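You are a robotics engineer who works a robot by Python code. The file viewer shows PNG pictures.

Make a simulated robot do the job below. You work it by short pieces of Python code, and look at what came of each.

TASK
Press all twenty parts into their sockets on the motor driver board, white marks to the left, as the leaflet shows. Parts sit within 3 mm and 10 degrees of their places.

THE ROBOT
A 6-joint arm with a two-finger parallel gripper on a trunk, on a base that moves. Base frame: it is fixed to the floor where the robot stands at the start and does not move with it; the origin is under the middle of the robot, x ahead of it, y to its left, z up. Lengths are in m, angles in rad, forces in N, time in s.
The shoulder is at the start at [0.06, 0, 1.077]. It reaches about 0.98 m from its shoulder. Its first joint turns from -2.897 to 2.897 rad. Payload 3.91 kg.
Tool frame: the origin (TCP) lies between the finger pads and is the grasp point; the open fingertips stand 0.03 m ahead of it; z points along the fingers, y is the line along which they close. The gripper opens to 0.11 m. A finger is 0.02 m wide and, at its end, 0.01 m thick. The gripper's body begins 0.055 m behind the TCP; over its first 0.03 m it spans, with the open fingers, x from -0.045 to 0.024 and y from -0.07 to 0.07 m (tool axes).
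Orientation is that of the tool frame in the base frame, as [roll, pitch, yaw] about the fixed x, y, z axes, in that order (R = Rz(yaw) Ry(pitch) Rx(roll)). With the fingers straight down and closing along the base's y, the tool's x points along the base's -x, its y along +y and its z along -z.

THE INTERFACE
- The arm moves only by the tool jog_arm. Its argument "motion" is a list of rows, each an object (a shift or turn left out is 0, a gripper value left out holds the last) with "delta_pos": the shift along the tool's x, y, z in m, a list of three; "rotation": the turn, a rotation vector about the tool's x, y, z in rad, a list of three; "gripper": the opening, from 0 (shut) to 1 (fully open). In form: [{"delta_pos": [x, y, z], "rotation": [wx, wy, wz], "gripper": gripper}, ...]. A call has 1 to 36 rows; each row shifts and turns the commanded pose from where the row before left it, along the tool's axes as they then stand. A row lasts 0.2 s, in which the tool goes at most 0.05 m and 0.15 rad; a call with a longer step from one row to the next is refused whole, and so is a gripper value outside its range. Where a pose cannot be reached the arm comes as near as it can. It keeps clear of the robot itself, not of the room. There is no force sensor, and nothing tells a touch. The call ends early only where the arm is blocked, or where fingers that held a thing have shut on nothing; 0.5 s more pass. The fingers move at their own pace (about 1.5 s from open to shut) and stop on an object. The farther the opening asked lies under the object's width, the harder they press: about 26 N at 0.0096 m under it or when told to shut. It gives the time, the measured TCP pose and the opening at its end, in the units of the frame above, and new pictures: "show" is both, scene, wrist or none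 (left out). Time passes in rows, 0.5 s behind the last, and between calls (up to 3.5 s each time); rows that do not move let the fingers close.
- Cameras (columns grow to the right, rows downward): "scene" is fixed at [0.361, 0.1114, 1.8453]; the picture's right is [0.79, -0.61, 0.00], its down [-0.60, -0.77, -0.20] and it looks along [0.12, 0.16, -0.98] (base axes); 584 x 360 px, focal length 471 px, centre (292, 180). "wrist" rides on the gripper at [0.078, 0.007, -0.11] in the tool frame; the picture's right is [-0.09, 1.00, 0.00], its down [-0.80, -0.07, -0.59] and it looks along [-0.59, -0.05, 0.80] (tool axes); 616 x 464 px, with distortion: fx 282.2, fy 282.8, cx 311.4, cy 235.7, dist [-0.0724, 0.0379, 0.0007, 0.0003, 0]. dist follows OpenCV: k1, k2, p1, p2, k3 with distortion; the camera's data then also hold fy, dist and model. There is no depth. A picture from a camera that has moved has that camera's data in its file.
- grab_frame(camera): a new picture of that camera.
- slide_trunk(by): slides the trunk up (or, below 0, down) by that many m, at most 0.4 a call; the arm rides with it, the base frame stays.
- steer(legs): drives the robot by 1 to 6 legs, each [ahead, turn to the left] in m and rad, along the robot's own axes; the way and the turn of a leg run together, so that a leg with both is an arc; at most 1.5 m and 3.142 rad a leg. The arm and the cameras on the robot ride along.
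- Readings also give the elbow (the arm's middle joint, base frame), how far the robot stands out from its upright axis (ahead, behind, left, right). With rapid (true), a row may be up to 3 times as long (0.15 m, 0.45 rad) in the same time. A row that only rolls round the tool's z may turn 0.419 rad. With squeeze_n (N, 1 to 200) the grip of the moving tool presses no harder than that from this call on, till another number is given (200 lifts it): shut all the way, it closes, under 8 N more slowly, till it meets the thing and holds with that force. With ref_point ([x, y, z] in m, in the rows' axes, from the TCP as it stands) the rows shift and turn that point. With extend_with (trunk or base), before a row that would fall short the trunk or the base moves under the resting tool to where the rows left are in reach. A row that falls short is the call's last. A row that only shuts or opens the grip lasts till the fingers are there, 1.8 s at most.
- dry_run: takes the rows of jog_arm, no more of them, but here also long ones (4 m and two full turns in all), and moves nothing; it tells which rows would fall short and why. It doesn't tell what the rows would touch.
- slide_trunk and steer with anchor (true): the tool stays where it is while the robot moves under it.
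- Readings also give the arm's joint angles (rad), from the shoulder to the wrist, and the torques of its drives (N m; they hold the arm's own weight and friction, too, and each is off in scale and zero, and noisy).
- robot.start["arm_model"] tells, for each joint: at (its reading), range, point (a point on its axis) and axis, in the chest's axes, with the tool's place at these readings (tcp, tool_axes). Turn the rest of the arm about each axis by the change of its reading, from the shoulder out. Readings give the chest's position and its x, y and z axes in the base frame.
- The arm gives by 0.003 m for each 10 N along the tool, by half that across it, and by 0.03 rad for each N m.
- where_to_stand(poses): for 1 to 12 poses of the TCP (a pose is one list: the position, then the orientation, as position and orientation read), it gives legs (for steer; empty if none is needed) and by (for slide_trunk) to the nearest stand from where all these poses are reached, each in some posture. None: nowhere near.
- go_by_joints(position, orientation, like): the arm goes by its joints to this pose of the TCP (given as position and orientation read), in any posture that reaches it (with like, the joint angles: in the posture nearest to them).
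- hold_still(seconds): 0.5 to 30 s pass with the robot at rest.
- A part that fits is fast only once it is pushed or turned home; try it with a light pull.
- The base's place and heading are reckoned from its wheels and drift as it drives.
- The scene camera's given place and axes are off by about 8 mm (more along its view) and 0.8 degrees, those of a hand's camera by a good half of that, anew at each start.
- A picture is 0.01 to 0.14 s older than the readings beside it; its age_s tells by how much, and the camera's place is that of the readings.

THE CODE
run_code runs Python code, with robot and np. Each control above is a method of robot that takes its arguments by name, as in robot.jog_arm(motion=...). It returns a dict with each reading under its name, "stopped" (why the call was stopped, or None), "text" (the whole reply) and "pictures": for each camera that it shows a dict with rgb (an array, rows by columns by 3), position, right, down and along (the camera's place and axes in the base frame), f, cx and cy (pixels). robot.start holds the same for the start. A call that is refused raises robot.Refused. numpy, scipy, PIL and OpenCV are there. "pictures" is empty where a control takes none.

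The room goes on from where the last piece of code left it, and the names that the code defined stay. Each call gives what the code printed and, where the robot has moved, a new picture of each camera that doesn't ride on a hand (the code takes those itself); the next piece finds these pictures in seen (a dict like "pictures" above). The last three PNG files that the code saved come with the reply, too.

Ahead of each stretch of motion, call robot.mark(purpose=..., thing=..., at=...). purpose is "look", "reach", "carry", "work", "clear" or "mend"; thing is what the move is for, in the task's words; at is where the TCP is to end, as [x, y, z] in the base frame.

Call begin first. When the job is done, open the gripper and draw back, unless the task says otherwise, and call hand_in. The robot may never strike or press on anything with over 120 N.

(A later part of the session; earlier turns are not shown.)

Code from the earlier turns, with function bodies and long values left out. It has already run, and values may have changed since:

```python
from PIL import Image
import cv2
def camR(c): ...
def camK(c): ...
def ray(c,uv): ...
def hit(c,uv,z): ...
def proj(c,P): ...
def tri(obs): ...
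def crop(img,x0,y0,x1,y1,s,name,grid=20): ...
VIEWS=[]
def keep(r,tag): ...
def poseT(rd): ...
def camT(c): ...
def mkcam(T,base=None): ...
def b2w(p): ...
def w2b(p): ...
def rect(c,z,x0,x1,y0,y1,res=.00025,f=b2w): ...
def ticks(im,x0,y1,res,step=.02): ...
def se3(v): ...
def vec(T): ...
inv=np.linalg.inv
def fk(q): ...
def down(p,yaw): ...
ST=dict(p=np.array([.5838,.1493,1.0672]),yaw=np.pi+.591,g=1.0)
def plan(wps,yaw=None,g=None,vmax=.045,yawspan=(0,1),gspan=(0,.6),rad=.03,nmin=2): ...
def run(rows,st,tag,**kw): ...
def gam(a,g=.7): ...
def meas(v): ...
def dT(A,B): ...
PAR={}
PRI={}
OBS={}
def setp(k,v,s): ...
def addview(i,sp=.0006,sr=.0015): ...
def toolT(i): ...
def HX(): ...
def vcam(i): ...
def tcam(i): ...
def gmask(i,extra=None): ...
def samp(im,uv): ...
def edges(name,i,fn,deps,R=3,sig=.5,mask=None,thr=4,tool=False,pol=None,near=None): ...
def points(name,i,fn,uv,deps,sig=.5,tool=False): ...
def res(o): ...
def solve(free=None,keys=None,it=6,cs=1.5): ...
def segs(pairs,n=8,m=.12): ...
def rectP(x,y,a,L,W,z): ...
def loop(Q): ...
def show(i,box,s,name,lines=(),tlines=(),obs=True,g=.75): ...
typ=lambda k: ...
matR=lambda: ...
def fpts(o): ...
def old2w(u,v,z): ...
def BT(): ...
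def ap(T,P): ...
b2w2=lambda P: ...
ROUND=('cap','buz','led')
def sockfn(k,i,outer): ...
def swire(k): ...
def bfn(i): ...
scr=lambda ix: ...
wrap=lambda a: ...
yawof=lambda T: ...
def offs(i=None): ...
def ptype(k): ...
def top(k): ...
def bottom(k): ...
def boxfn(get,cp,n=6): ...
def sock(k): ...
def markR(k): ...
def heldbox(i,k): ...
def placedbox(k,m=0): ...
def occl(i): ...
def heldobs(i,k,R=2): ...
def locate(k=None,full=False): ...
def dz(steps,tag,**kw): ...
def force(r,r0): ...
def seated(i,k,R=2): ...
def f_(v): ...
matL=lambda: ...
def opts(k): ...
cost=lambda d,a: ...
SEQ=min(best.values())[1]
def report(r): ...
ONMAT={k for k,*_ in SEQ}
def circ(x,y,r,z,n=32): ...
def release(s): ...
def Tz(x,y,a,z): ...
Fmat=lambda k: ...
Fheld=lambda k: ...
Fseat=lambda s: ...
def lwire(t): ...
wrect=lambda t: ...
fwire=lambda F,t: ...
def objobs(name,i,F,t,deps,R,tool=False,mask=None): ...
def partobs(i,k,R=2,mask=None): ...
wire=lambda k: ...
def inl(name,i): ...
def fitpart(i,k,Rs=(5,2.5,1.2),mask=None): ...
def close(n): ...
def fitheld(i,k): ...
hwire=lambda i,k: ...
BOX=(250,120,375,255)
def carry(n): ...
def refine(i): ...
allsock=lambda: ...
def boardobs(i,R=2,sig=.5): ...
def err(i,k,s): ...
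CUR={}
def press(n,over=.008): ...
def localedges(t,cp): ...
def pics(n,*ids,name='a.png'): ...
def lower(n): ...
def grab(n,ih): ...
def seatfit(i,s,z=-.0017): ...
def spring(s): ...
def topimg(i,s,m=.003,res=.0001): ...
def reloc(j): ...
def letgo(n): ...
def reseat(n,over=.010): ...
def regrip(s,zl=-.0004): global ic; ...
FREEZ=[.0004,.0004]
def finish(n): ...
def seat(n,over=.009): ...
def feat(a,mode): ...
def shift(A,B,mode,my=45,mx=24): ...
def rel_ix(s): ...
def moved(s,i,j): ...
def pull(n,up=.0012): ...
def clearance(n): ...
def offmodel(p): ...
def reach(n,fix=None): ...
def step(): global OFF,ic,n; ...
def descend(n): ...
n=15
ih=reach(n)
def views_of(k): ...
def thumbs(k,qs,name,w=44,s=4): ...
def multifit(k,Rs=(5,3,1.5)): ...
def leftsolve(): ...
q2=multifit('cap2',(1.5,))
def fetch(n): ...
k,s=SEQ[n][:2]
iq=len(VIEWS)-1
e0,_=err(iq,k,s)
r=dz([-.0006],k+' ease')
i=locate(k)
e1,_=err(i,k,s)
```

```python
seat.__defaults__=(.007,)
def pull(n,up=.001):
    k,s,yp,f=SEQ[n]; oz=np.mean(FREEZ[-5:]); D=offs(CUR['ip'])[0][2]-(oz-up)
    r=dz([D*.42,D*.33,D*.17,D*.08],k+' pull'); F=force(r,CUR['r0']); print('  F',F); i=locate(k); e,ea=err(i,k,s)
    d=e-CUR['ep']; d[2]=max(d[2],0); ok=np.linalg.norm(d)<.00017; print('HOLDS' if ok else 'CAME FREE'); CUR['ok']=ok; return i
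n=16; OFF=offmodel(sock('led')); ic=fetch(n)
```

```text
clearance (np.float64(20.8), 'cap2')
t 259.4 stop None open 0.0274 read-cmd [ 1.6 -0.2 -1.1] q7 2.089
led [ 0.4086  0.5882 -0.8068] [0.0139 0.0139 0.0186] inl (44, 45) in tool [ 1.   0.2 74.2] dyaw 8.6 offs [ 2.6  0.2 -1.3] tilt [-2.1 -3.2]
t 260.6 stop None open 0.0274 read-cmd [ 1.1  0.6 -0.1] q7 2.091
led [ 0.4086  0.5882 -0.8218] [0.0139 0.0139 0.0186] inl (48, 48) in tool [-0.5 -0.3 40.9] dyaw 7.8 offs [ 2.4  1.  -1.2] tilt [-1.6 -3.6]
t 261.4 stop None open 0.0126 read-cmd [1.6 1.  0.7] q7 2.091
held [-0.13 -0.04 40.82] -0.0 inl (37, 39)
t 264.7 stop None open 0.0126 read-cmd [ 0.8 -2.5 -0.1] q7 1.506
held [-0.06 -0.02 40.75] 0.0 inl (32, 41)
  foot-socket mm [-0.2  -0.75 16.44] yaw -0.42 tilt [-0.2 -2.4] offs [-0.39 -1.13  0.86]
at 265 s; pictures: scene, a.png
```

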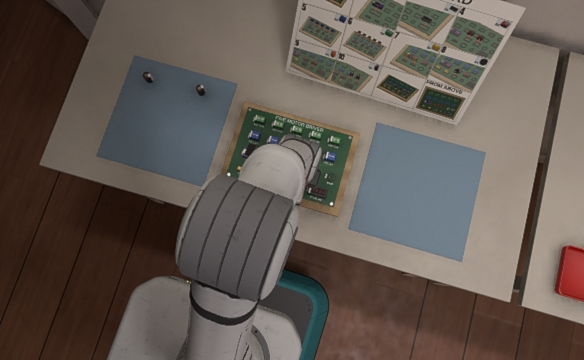

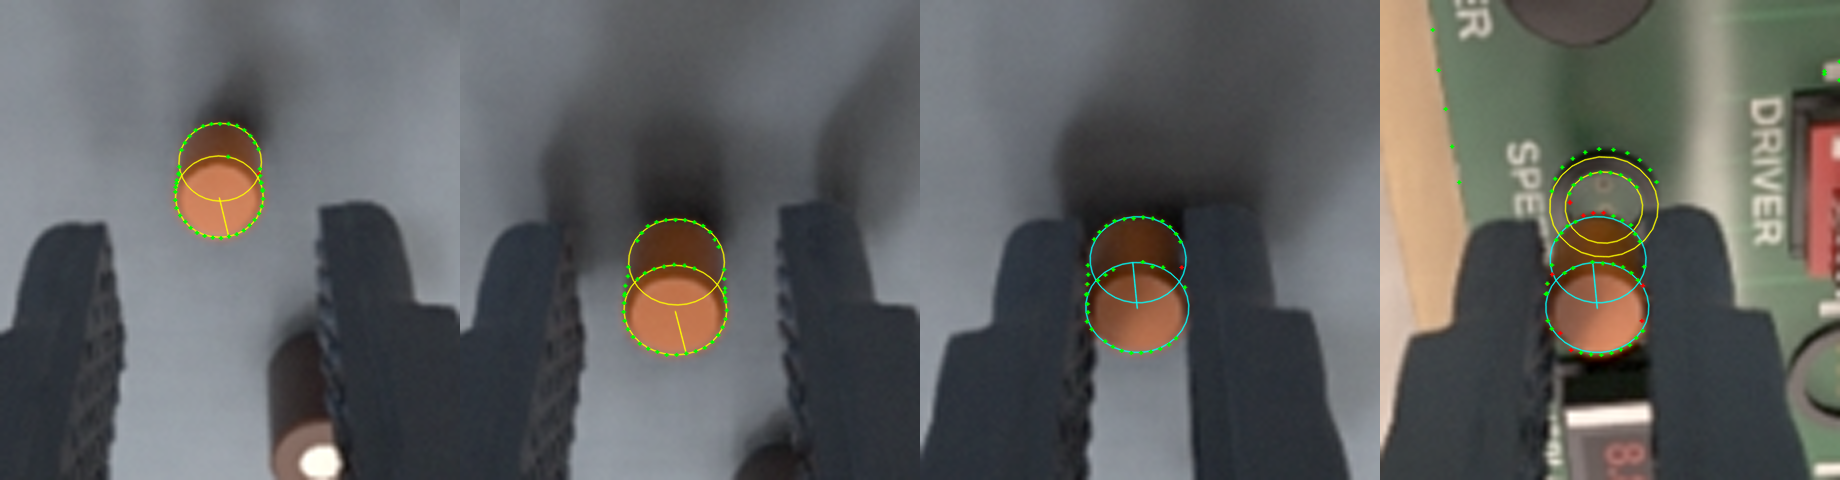

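```python
setp('wcap',[.0018,.0045,.0072],.001); PAR['pcap2'][2]-=.1
qs=[q for q in views_of('cap2') if 'led' not in VIEWS[q]['tag']]
for R in(4,2,1.2):
    for q in qs: partobs(q,'cap2',R)
    solve(['pcap2','wcap'],it=4)
print(PAR['pcap2'],PAR['wcap']); thumbs('cap2',qs[-5:],'b.png'); PRI['wcap']=(PAR['wcap'].copy(),np.ones(3)*.0001)
finish(n); assert CUR['mv']<.25
n=17; OFF=offmodel(sock('cap_1')); ih=reach(n); CUR['ih']=ih
fitpart(ih,'cap1',(5,3,2,1.2))
Image.fromarray(np.hstack([show(ih,BOX,7,None,wire('cap1')),show(ih,BOX,7,None,obs=False)])).save('a.png')
```

```text
[ 0.4451  0.5601 -0.0756] [0.0018 0.0051 0.007 ]
  foot-socket mm [-0.2  -0.75 16.44] yaw -0.42 tilt [-0.2 -2.4] offs [-0.39 -1.13  0.86]
t 265.5 stop None open 0.0126 read-cmd [-0.4 -1.1  1.7] q7 1.501
  foot-socket mm [-1.29  0.44  6.95] yaw 0.06 tilt [-0.  -2.8] offs [-0.53  0.28  1.81]
t 266.6 stop None open 0.0126 read-cmd [0.2 0.4 9.1] q7 1.487
  F [-2.2 -0.5 18.4]
  foot-socket mm [-0.05  0.18  0.36] yaw 0.03 tilt [2.2 2.6] offs [-0.36  0.11  9.17]
Traceback (most recent call last):
  File "code73", line 8, in <module>
    finish(n); assert CUR['mv']<.25
    ~~~~~~^^^
  File "code54", line 14, in finish
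    try: ids=seat(n)
             ~~~~^^^
  File "code57", line 4, in seat
    assert CUR['ep'][2]<.0002,'not fully down'
           ^^^^^^^^^^^^^^^^^^
AssertionError: not fully down
at 267 s; pictures: scene, b.png, c.png
```

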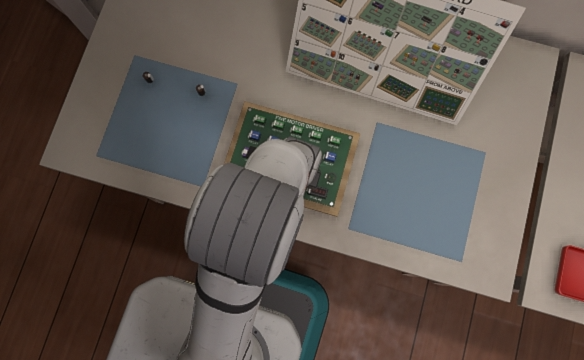

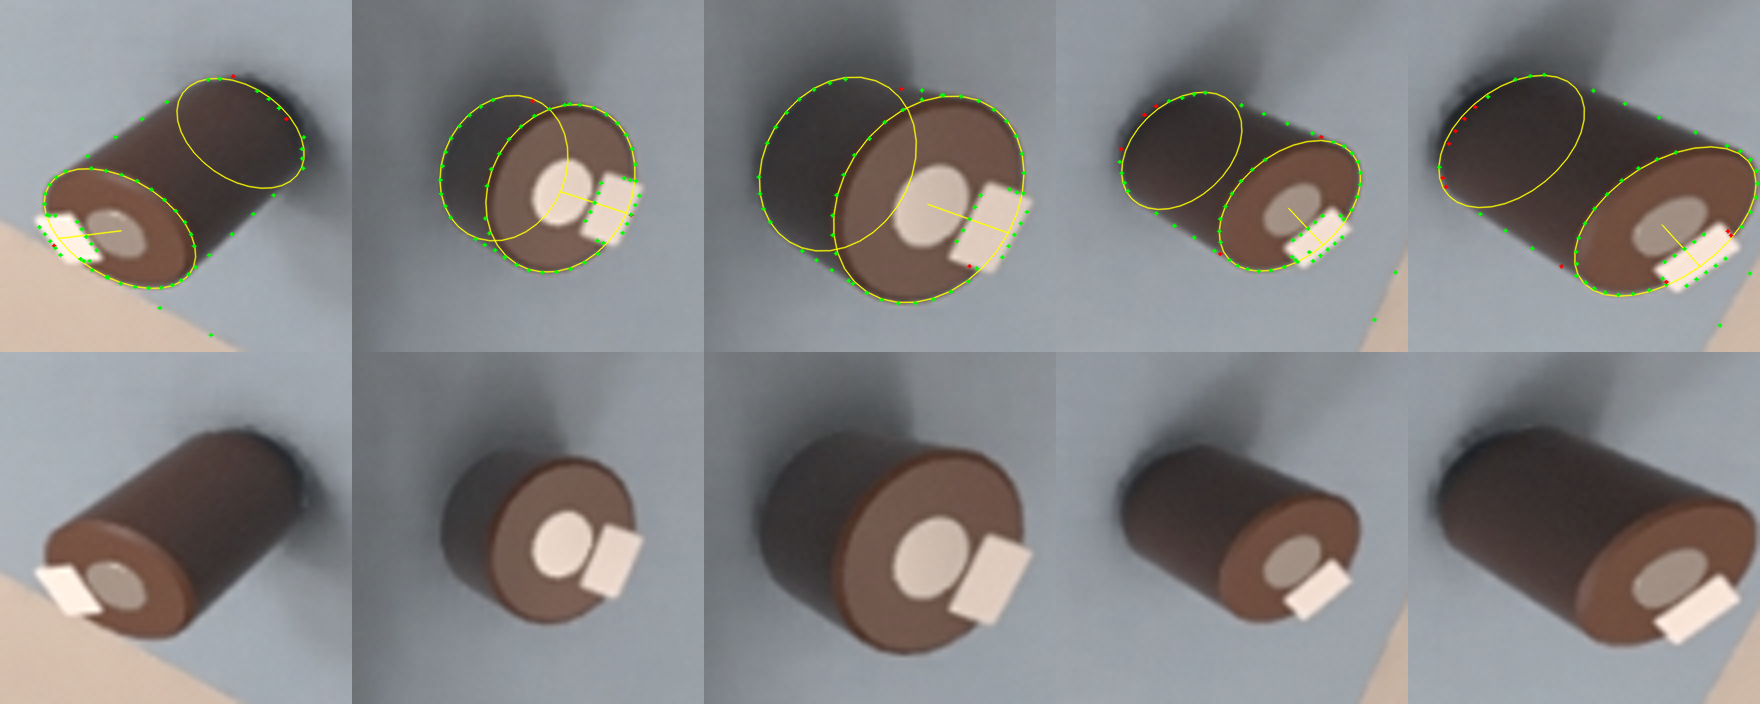

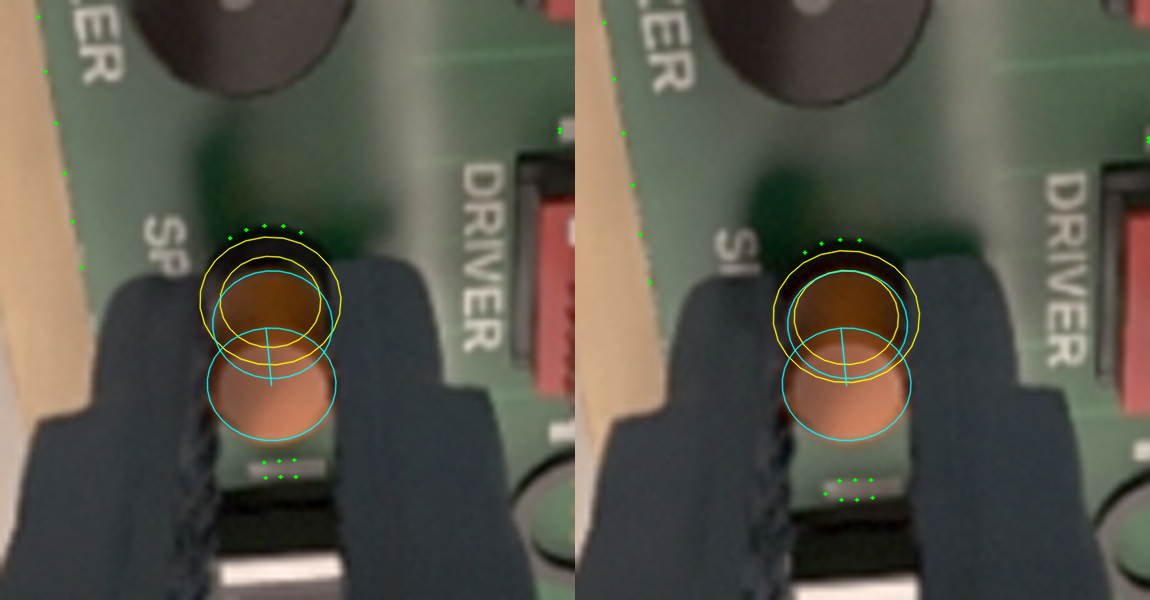

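```python
iq=pull(n)
if CUR['ok']: letgo(n); FREEZ.append(offs()[0][2])
else: pics(n,CUR['i0'],CUR['ip'],iq)
```

```text
t 267.6 stop None open 0.0126 read-cmd [ 0.2  0.6 -0.2] q7 1.499
  F [-0.5 -0.4 -4.4]
  foot-socket mm [-0.06  0.16  0.33] yaw 0.05 tilt [ 0.8 -2.4] offs [-0.37  0.15 -0.11]
HOLDS
t 268.4 stop None open 0.0216 read-cmd [ 0.1 -0.6  0.6] q7 1.499
led hand sprang on release mm [0.   0.22 2.05] pull N [-0.1  0.6 -6.9] seat before/after [ 0.95 -0.08 -0.  ] [ 0.91 -0.03 -0.  ]
led moved mm (array([-0.06, -0.04]), 0.98) (array([-0.06,  0.04]), 0.8)
at 268 s; pictures: scene, c.png
```

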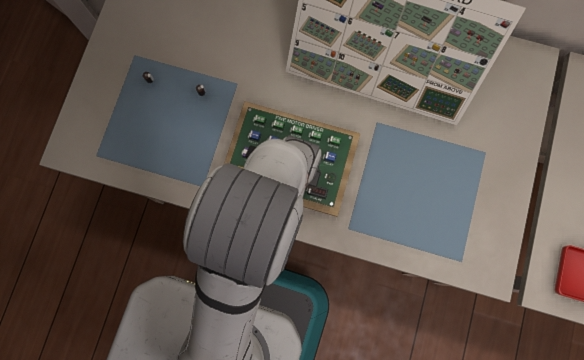

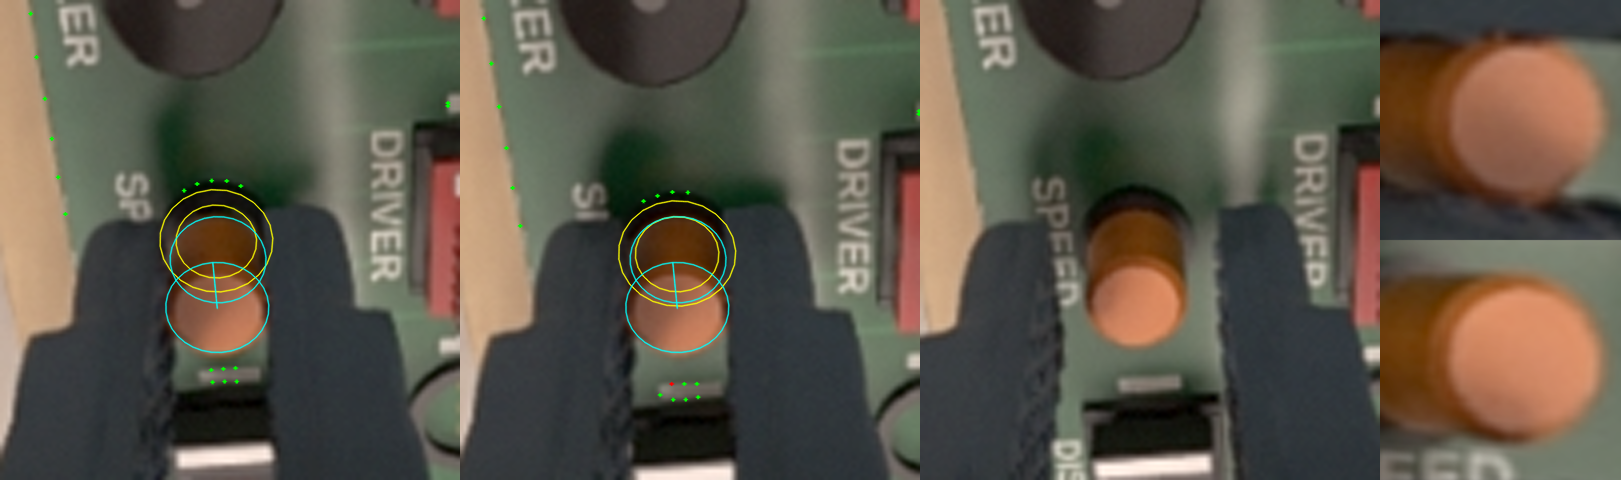

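```python
n=17; OFF=offmodel(sock('cap_1')); ih=reach(n); CUR['ih']=ih
fitpart(ih,'cap1',(5,3,2,1.2))
Image.fromarray(np.hstack([show(ih,BOX,7,None,wire('cap1')),show(ih,BOX,7,None,obs=False)])).save('a.png')
```

```text
t 272.0 stop None open 0.0318 read-cmd [2.7 0.8 0.8] q7 1.73
cap1 [ 0.3673  0.662  -0.7057] [0.0179 0.0179 0.0318] inl (49, 64) in tool [-1.6  0.3 88.3] dyaw -12.1 offs [ 1.6  0.7 -0.4] tilt [-3.8  1.4]
at 272 s; pictures: scene, a.png
```

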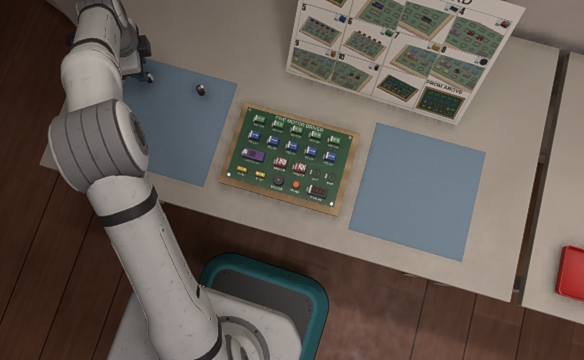

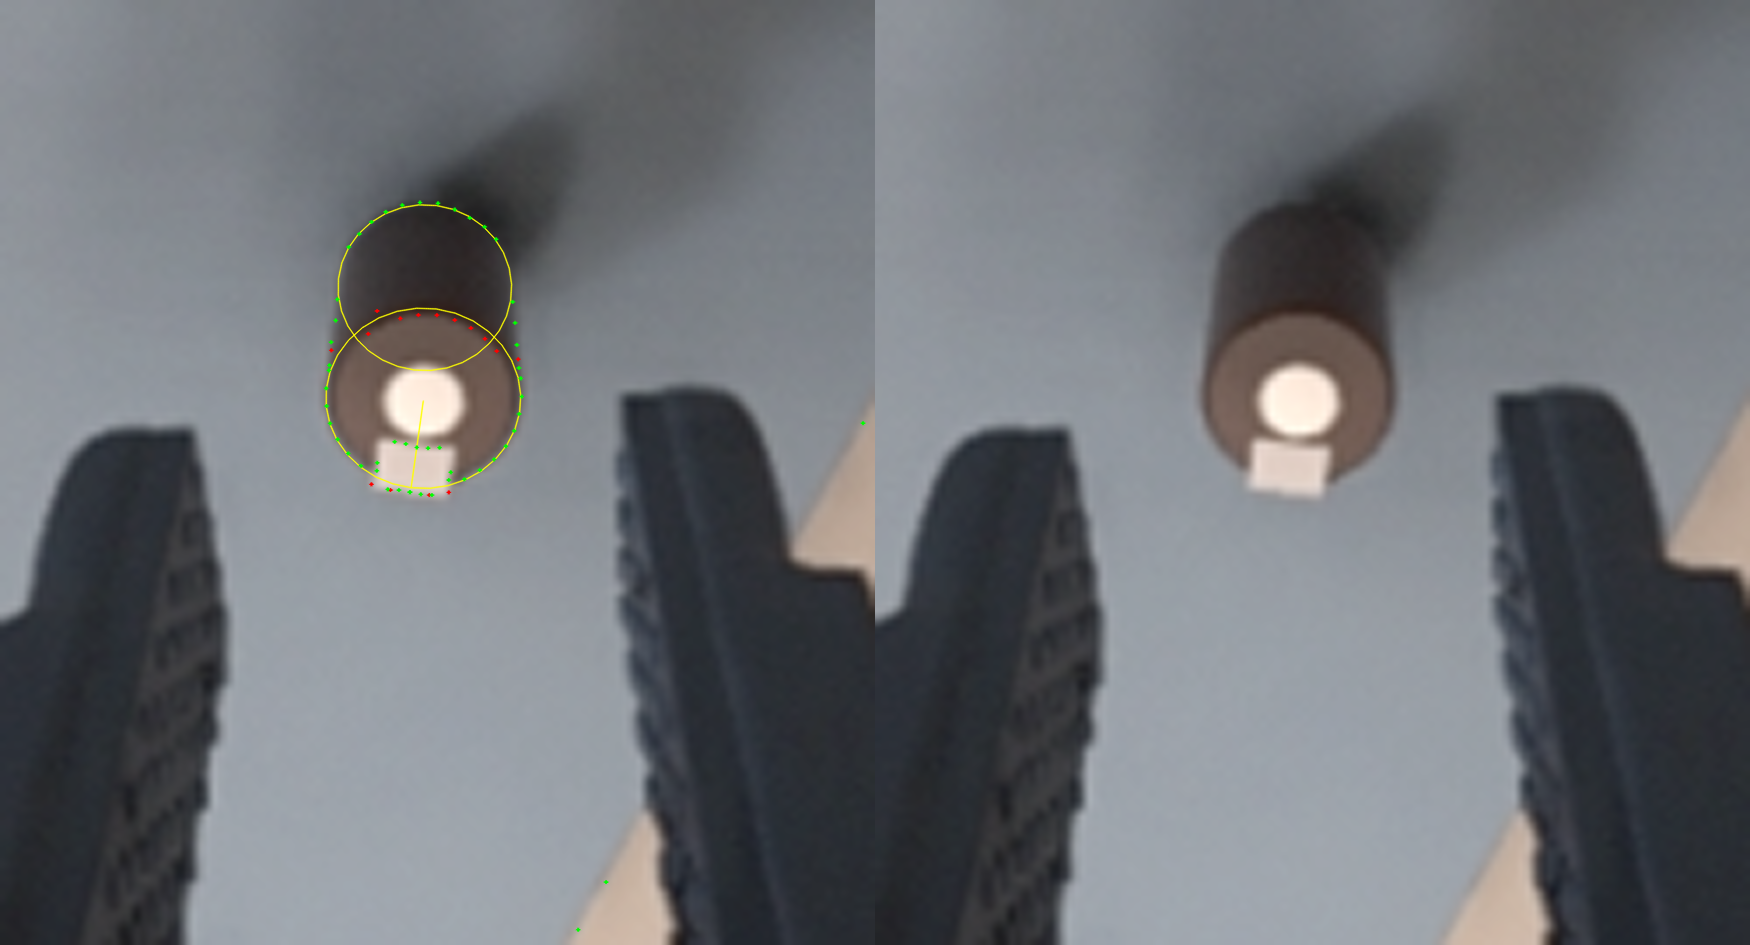

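```python
def close(n):
    k,s,yp,f=SEQ[n]; t=typ(k); j=len(VIEWS)-1; pt=ap(inv(toolT(j)),[*PAR['p'+k][:2],PAR['z0'][0]])
    r=run([dict(gripper=0.)],dict(g=0.),k+' grip'); i=j+1; addview(i)
    setp('h'+k,[pt[0],0,np.pi*f,pt[2]],[.001,.0003,.15,.0003]); fitheld(i,k)
    assert abs(r['opening']-PAR[t][0])<.0035,'opening'
    return i
ic=grab(n,ih)
_=show(ic,(100,40,560,280),4,'b.png',allsock(),hwire(ic,SEQ[n][0]))
```

```text
t 273.5 stop None open 0.0318 read-cmd [ 2.4 -0.4 -0.1] q7 1.943
cap1 [ 0.3672  0.662  -0.7168] [0.0179 0.0179 0.0318] inl (48, 56) in tool [ 0.1  0.2 44.2] dyaw -0.6 offs [ 2.1  0.3 -0.4] tilt [-2.3 -1.7]
t 274.3 stop None open 0.0165 read-cmd [ 2.5 -0.2 -0.4] q7 1.943
held [-0.03 -0.15 44.18] 180.04 inl (40, 48)
t 280.4 stop None open 0.0165 read-cmd [ 0.5 -0.6  0.4] q7 -1.714
held [ 0.04 -0.14 44.23] 179.67 inl (54, 63)
  foot-socket mm [ 1.04 -0.43 15.7 ] yaw -0.2 tilt [ 0.3 -0.8] offs [ 0.28 -1.83  0.3 ]
at 280 s; pictures: scene, a.png, b.png
```

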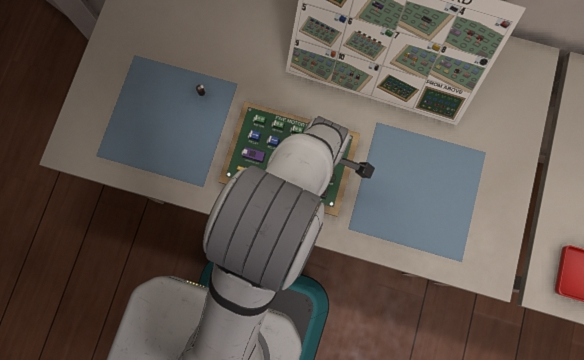

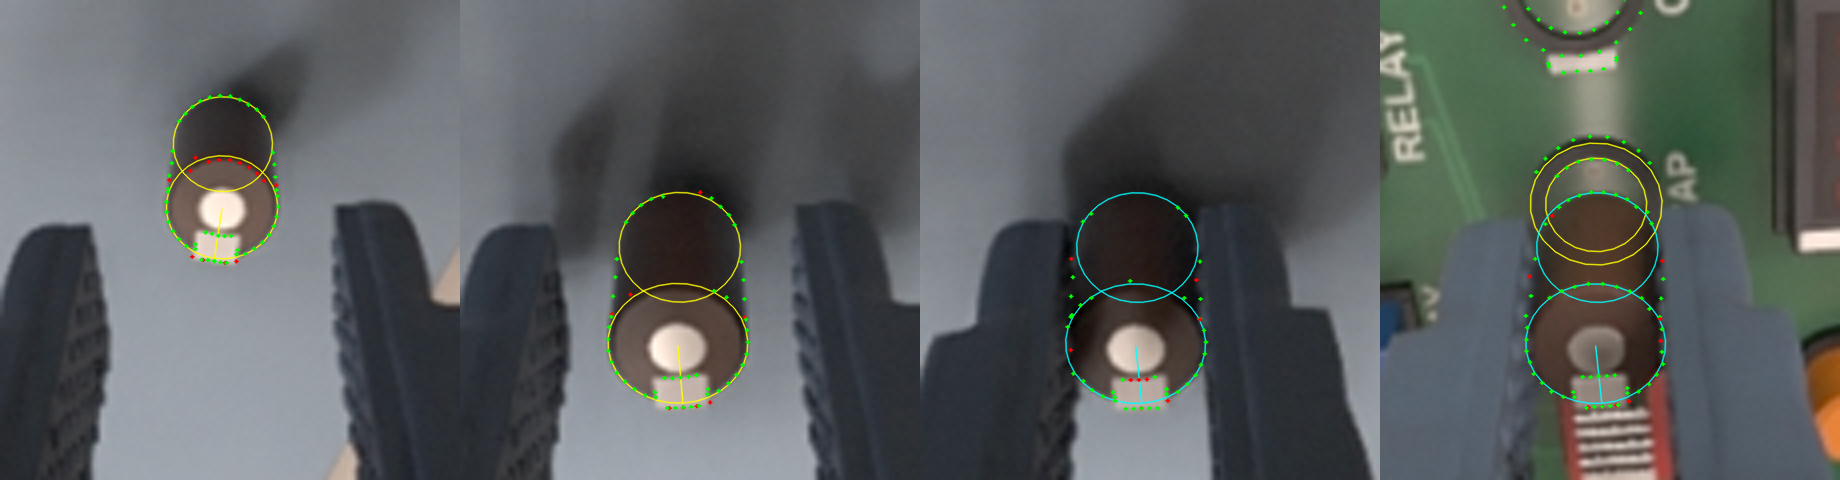

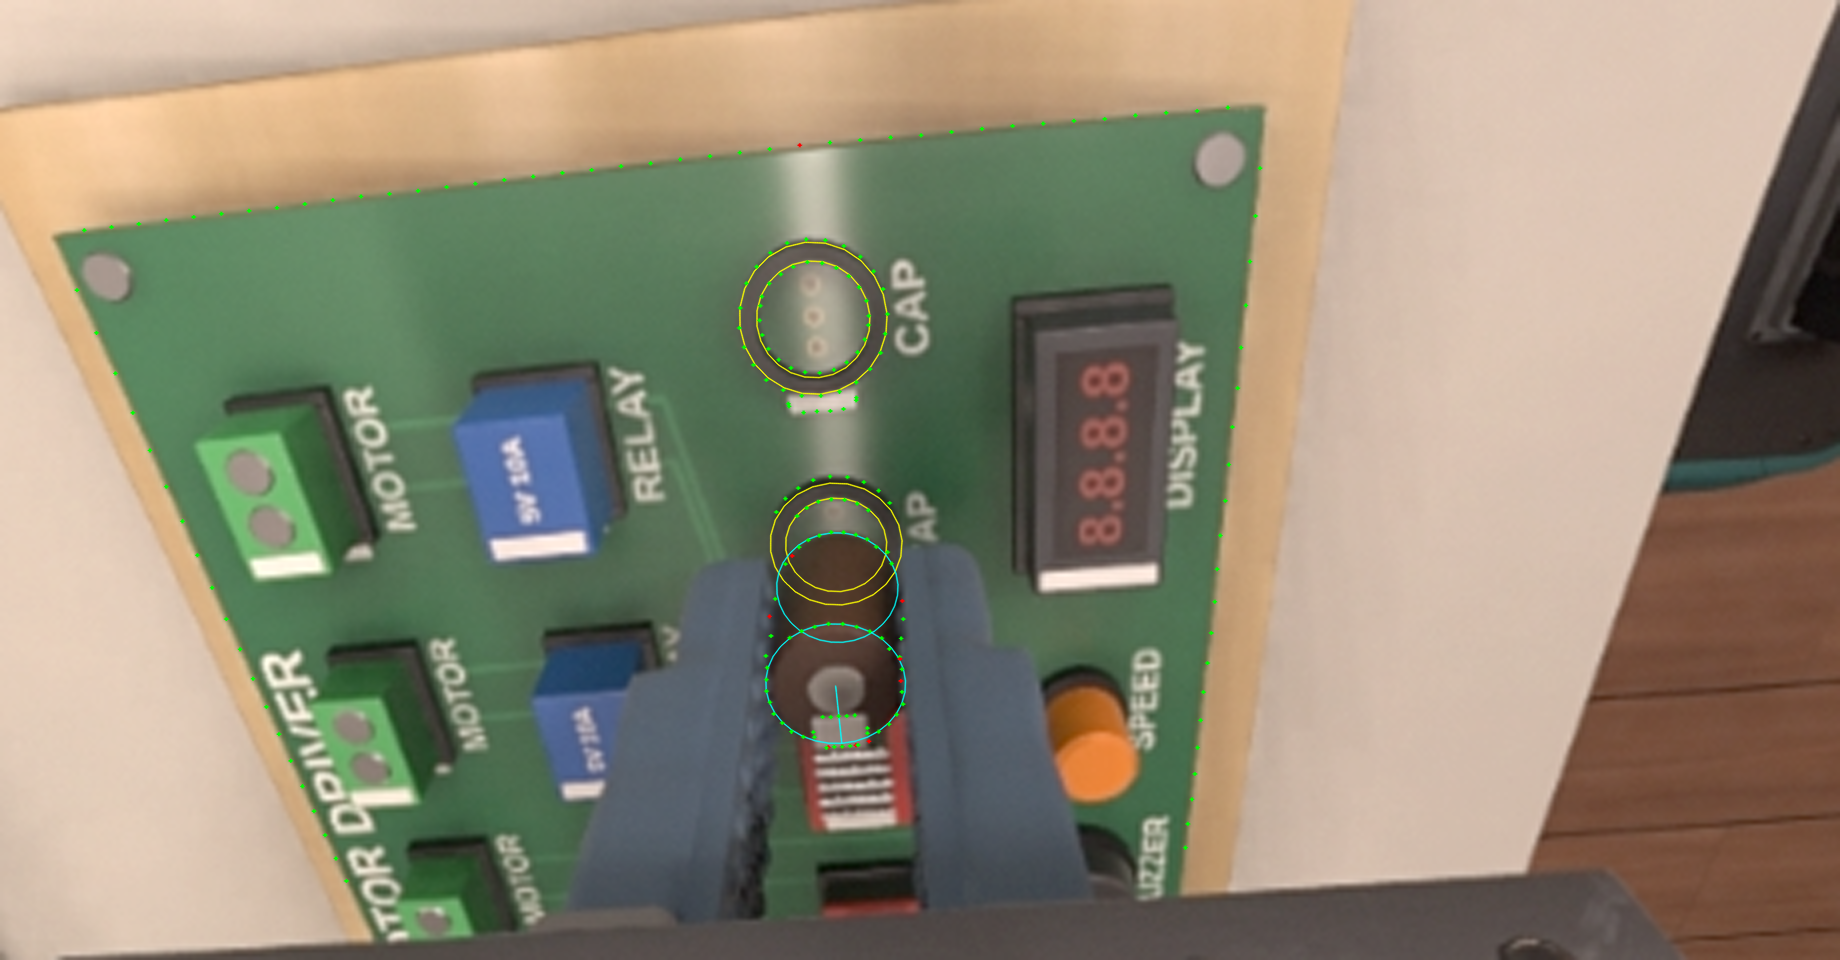

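```python
def seat(n,over=.0075):
    il=lower(n); ip=press(n,over)
    assert CUR['ep'][2]<.0007,'not fully down'
    iq=pull(n); return il,ip,iq
step()
```

```text
foot-socket mm [ 1.04 -0.43 15.7 ] yaw -0.2 tilt [ 0.3 -0.8] offs [ 0.28 -1.83  0.3 ]
t 281.4 stop None open 0.0165 read-cmd [ 0.4 -1.9 -0.5] q7 -1.723
  foot-socket mm [ 1.03 -0.29  5.56] yaw 0.28 tilt [-0.2 -0.6] offs [ 0.56 -2.47 -0.13]
t 282.7 stop None open 0.0165 read-cmd [ 0.  -1.9  7.7] q7 -1.723
  F [-0.9  4.4  9.5]
  foot-socket mm [-0.45  0.13 -1.2 ] yaw 0.32 tilt [2.5 1.8] offs [ 0.29 -1.85  6.17]
t 283.5 stop None open 0.0165 read-cmd [ 0.1 -1.8  1.8] q7 -1.717
  F [2.7 0.9 0.7]
  foot-socket mm [-0.43  0.14 -1.15] yaw 0.31 tilt [ 1.9 -0.2] offs [ 0.32 -1.83  0.29]
HOLDS
t 284.3 stop None open 0.0256 read-cmd [ 0.1 -0.7  0.3] q7 -1.716
cap_1 hand sprang on release mm [-1.08 -0.13 -0.17] pull N [ 3.   1.  -0.7] seat before/after [-0.87  0.19  1.06] [-0.8   0.03  0.02]
cap_1 moved mm (array([ 0.18, -0.02]), 0.95) (array([ 0.14, -0.06]), 0.84)
clearance (99, None)
t 289.1 stop None open 0.0315 read-cmd [ 3.3 -0.6  0.4] q7 1.136
cap2 [ 0.4451  0.5601 -0.0795] [0.0179 0.0179 0.0318] inl (51, 56) in tool [ 0.8  1.2 88.8] dyaw 0.4 offs [ 2.5 -0.7  0. ] tilt [-4.  -3.6]
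t 290.4 stop None open 0.0315 read-cmd [ 2.8 -0.5 -0.9] q7 1.138
cap2 [ 0.4451  0.5601 -0.0813] [0.0179 0.0179 0.0318] inl (52, 57) in tool [ 0.1  0.3 43.2] dyaw 0.2 offs [ 2.2 -0.6 -1.1] tilt [-2.7 -4.3]
t 291.2 stop None open 0.0168 read-cmd [ 1.7 -0.8 -0.4] q7 1.138
held [ 0.    0.01 43.32] 179.74 inl (47, 53)
t 295.9 stop None open 0.0167 read-cmd [ 0.5 -1.5 -1.6] q7 -1.792
held [-0.02 -0.05 43.15] 179.34 inl (54, 58)
  foot-socket mm [ 1.59 -0.67 15.57] yaw -0.25 tilt [0.1 0.5] offs [-0.   -2.69 -0.07]
at 296 s; pictures: scene, c.png, a.png
```

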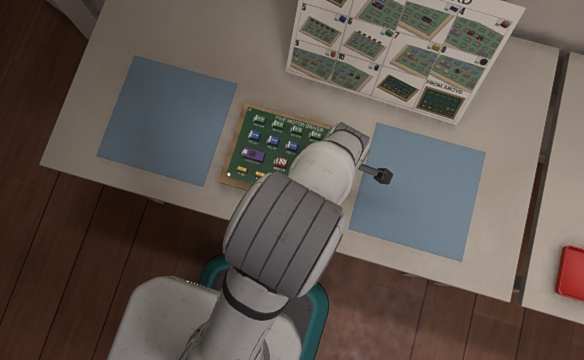

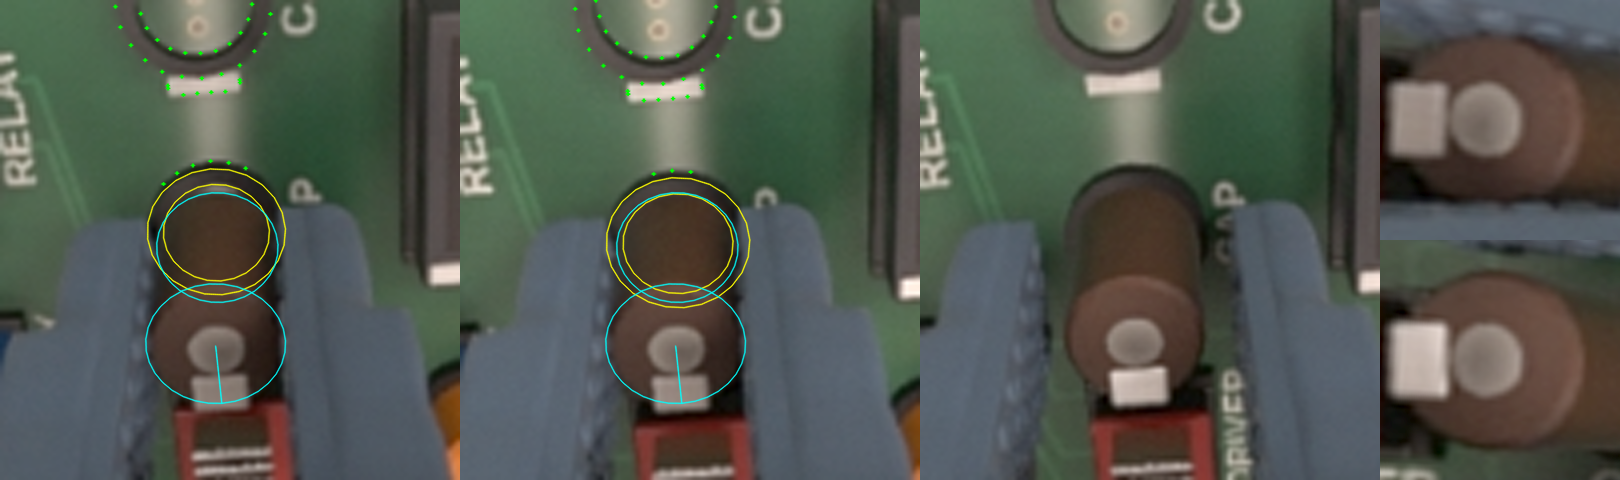

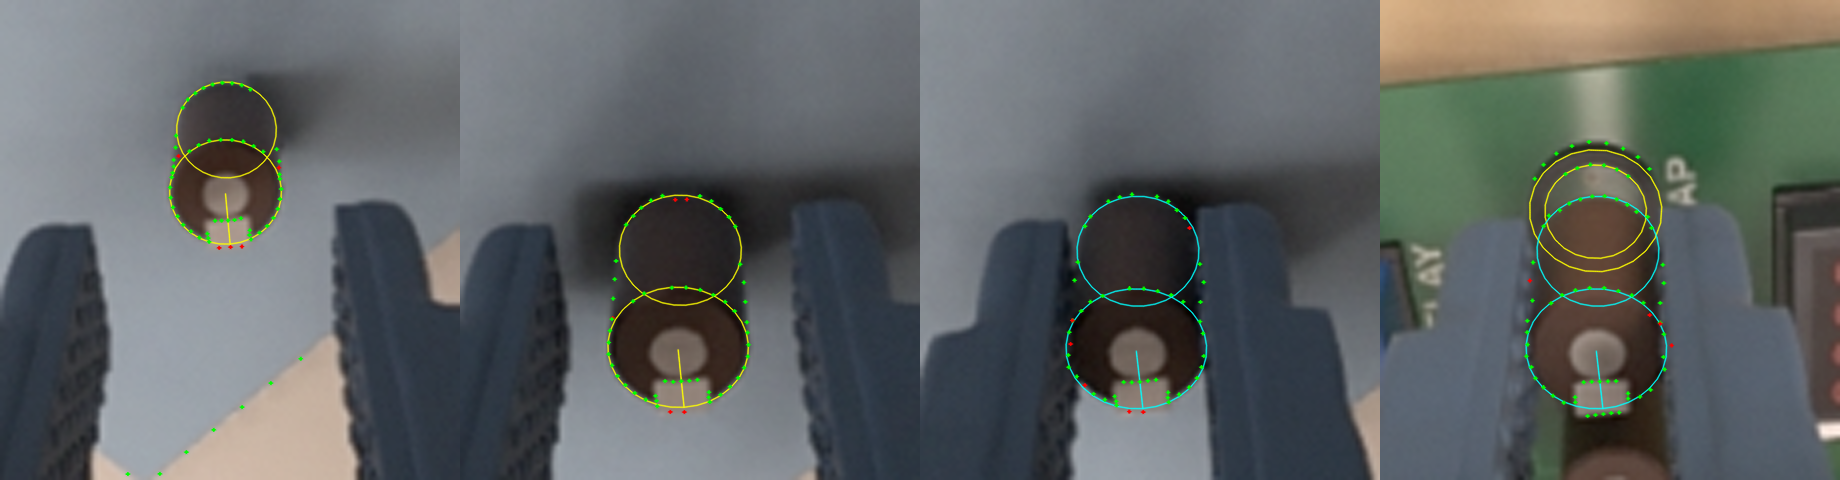

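```python
pull.__defaults__=(np.mean(FREEZ[-5:])+.0006,); seat.__defaults__=(.0085,)
finish(n)
for d in(-1,0):
    A,B=topimg(rel_ix('cap_2')+d,'cap_2'),topimg(rel_ix('cap_1')+d,'cap_1'); print('cap_1 against cap_2',d,shift(A,B,'c'),shift(A,B,'l'))
    for s in('term_1','term_3'):
        A,B=topimg(rel_ix('term_5')+d,'term_5'),topimg(rel_ix(s)+d,s); print(s,'against term_5',d,shift(A,B,'c'),shift(A,B,'l'))
```

```text
foot-socket mm [ 1.59 -0.67 15.57] yaw -0.25 tilt [0.1 0.5] offs [-0.   -2.69 -0.07]
t 296.6 stop None open 0.0167 read-cmd [-0.1 -1.7  0.6] q7 -1.799
  foot-socket mm [ 1.12 -0.33  7.08] yaw 0.24 tilt [ 0.7 -0. ] offs [ 0.24 -3.2   1.01]
t 297.9 stop None open 0.0167 read-cmd [-0.6 -2.4  7.9] q7 -1.785
  F [ 2.8  0.2 17.4]
  foot-socket mm [ 0.29  0.11 -0.24] yaw 0.14 tilt [ 3.3 -2.2] offs [ 0.39 -3.13  9.27]
t 298.7 stop None open 0.0167 read-cmd [-0.6 -2.3 -2. ] q7 -1.782
  F [ 5.2 -0.1 -1. ]
  foot-socket mm [ 0.3   0.13 -0.18] yaw 0.13 tilt [ 3.3 -3.5] offs [ 0.41 -3.1  -0.54]
HOLDS
t 299.5 stop None open 0.0258 read-cmd [-1.   0.2 -2.8] q7 -1.777
cap_2 hand sprang on release mm [-2.65  0.45 -0.33] pull N [ 5.6 -0.5 -0.7] seat before/after [-0.69  0.33  0.57] [-1.    0.14 -0.45]
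cap_2 moved mm (array([-0.06, -0.06]), 0.94) (array([-0.14, -0.12]), 0.83)
cap_1 against cap_2 -1 (array([-0.02, -0.14]), 0.94) (array([-0.06, -0.16]), 0.88)
term_1 against term_5 -1 (array([-0.12,  0.06]), 0.96) (array([-0.16, -0.04]), 0.72)
term_3 against term_5 -1 (array([0.04, 0.12]), 0.98) (array([0.02, 0.08]), 0.8)
cap_1 against cap_2 0 (array([ 0.24, -0.14]), 0.98) (array([ 0.24, -0.12]), 0.91)
term_1 against term_5 0 (array([-0.18, -0.08]), 0.98) (array([-0.34, -0.14]), 0.73)
term_3 against term_5 0 (array([ 0.12, -0.04]), 0.98) (array([0.02, 0.04]), 0.76)
at 300 s; pictures: scene, c.png
```

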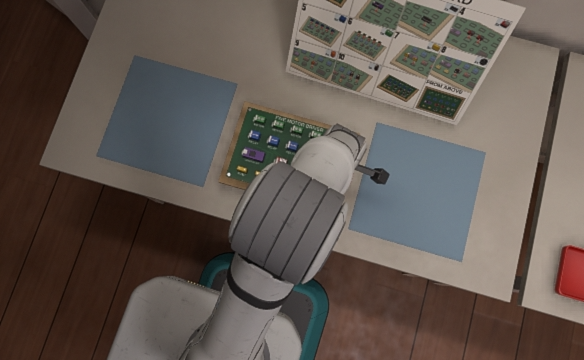

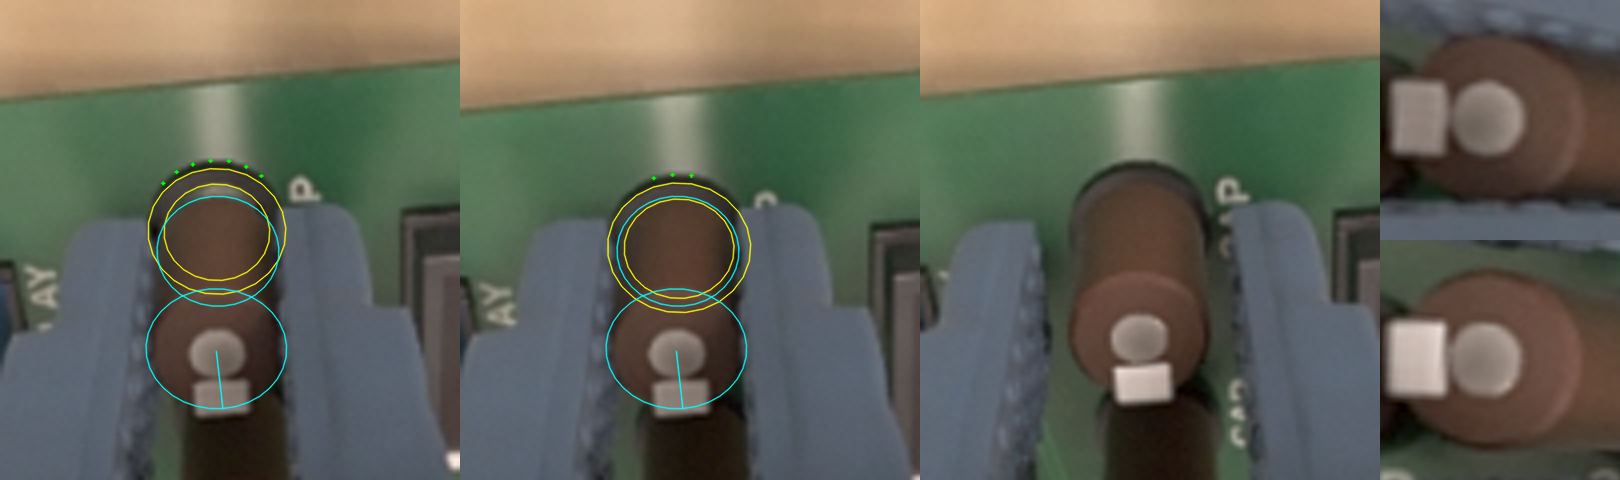

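```python
k,s=SEQ[n][:2]; robot.mark(purpose='work',thing='capacitor',at=(ST['p']+offs()[0]).tolist())
r0=run([dict(gripper=0.)],dict(g=0.),k+' grip'); pt=ap(inv(toolT(len(VIEWS)-2)),Fseat(s)()[:3,3]); setp('h'+k,[pt[0],0,np.pi,pt[2]],[.001,.0003,.1,.0005])
i=locate(k); e0,_=err(i,k,s)
r=dz([.0007,.0005],k+' pull'); j=locate(k); e1,_=err(j,k,s); print(force(r,r0)); CUR['ok']=np.linalg.norm(e1-e0)<.00017; CUR['i0']=i; print(CUR['ok'])
if CUR['ok']: letgo(n)
```

```text
t 300.3 stop None open 0.0167 read-cmd [-1.2  0.  -0.1] q7 -1.778
  foot-socket mm [-1.29  0.08 -0.72] yaw -0.51 tilt [ 0.6 -3.7] offs [-1.26 -0.7   0.11]
t 301.0 stop None open 0.0167 read-cmd [-1.2 -0.1 -1.3] q7 -1.787
  foot-socket mm [-0.92  0.03 -0.8 ] yaw -0.52 tilt [-0.2 -1.6] offs [-1.07 -1.06 -1.16]
[-1.9  0.2 -3.4]
False
at 301 s; pictures: scene
```

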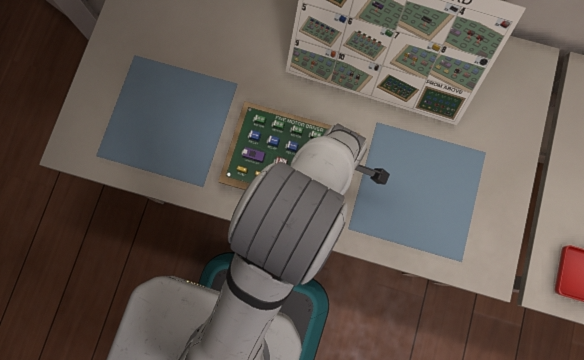

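```python
def pc(a,b,box):
    x0,y0,x1,y1=box; f=lambda q:np.log(VIEWS[q]['f'].mean(2)[y0:y1,x0:x1]+5).astype(np.float32)
    cc,Wm=cv2.findTransformECC(f(a),f(b),np.eye(2,3,dtype=np.float32),cv2.MOTION_TRANSLATION,(3,100,1e-7),None,3); return Wm[:,2].round(2),round(cc,3)
for nm,bx in dict(cap=(296,198,324,228),rim=(290,158,330,176),edge=(270,135,350,158),display=(372,165,430,215),relay=(190,185,250,235)).items(): print(nm,pc(i,j,bx))
moved(s,i,j); print(seatfit(i,s),seatfit(j,s))
g_=robot.grab_frame(camera='wrist')['pictures']['wrist']; VIEWS.append(dict(f=g_['rgb'].astype(np.float32))); print('now',pc(j,len(VIEWS)-1,(372,165,430,215))); VIEWS.pop()
Image.fromarray(np.vstack([show(q,(60,100,520,270),4,None) for q in(i,j)])).save('a.png')
```

```text
cap (array([-0.02, -0.02], dtype=float32), 0.999)
rim (array([-0.06,  0.11], dtype=float32), 0.976)
edge (array([0.06, 0.1 ], dtype=float32), 0.794)
display (array([-0.06, -0.  ], dtype=float32), 0.997)
relay (array([-0.04, -0.02], dtype=float32), 0.997)
cap_2 moved mm (array([ 0.46, -0.06]), 0.99) (array([ 0.48, -0.06]), 0.98)
[-0.97  0.2  -0.44] [-0.75  0.27  0.15]
now (array([ 0., -0.], dtype=float32), 1.0)
at 301 s; pictures: a.png
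```

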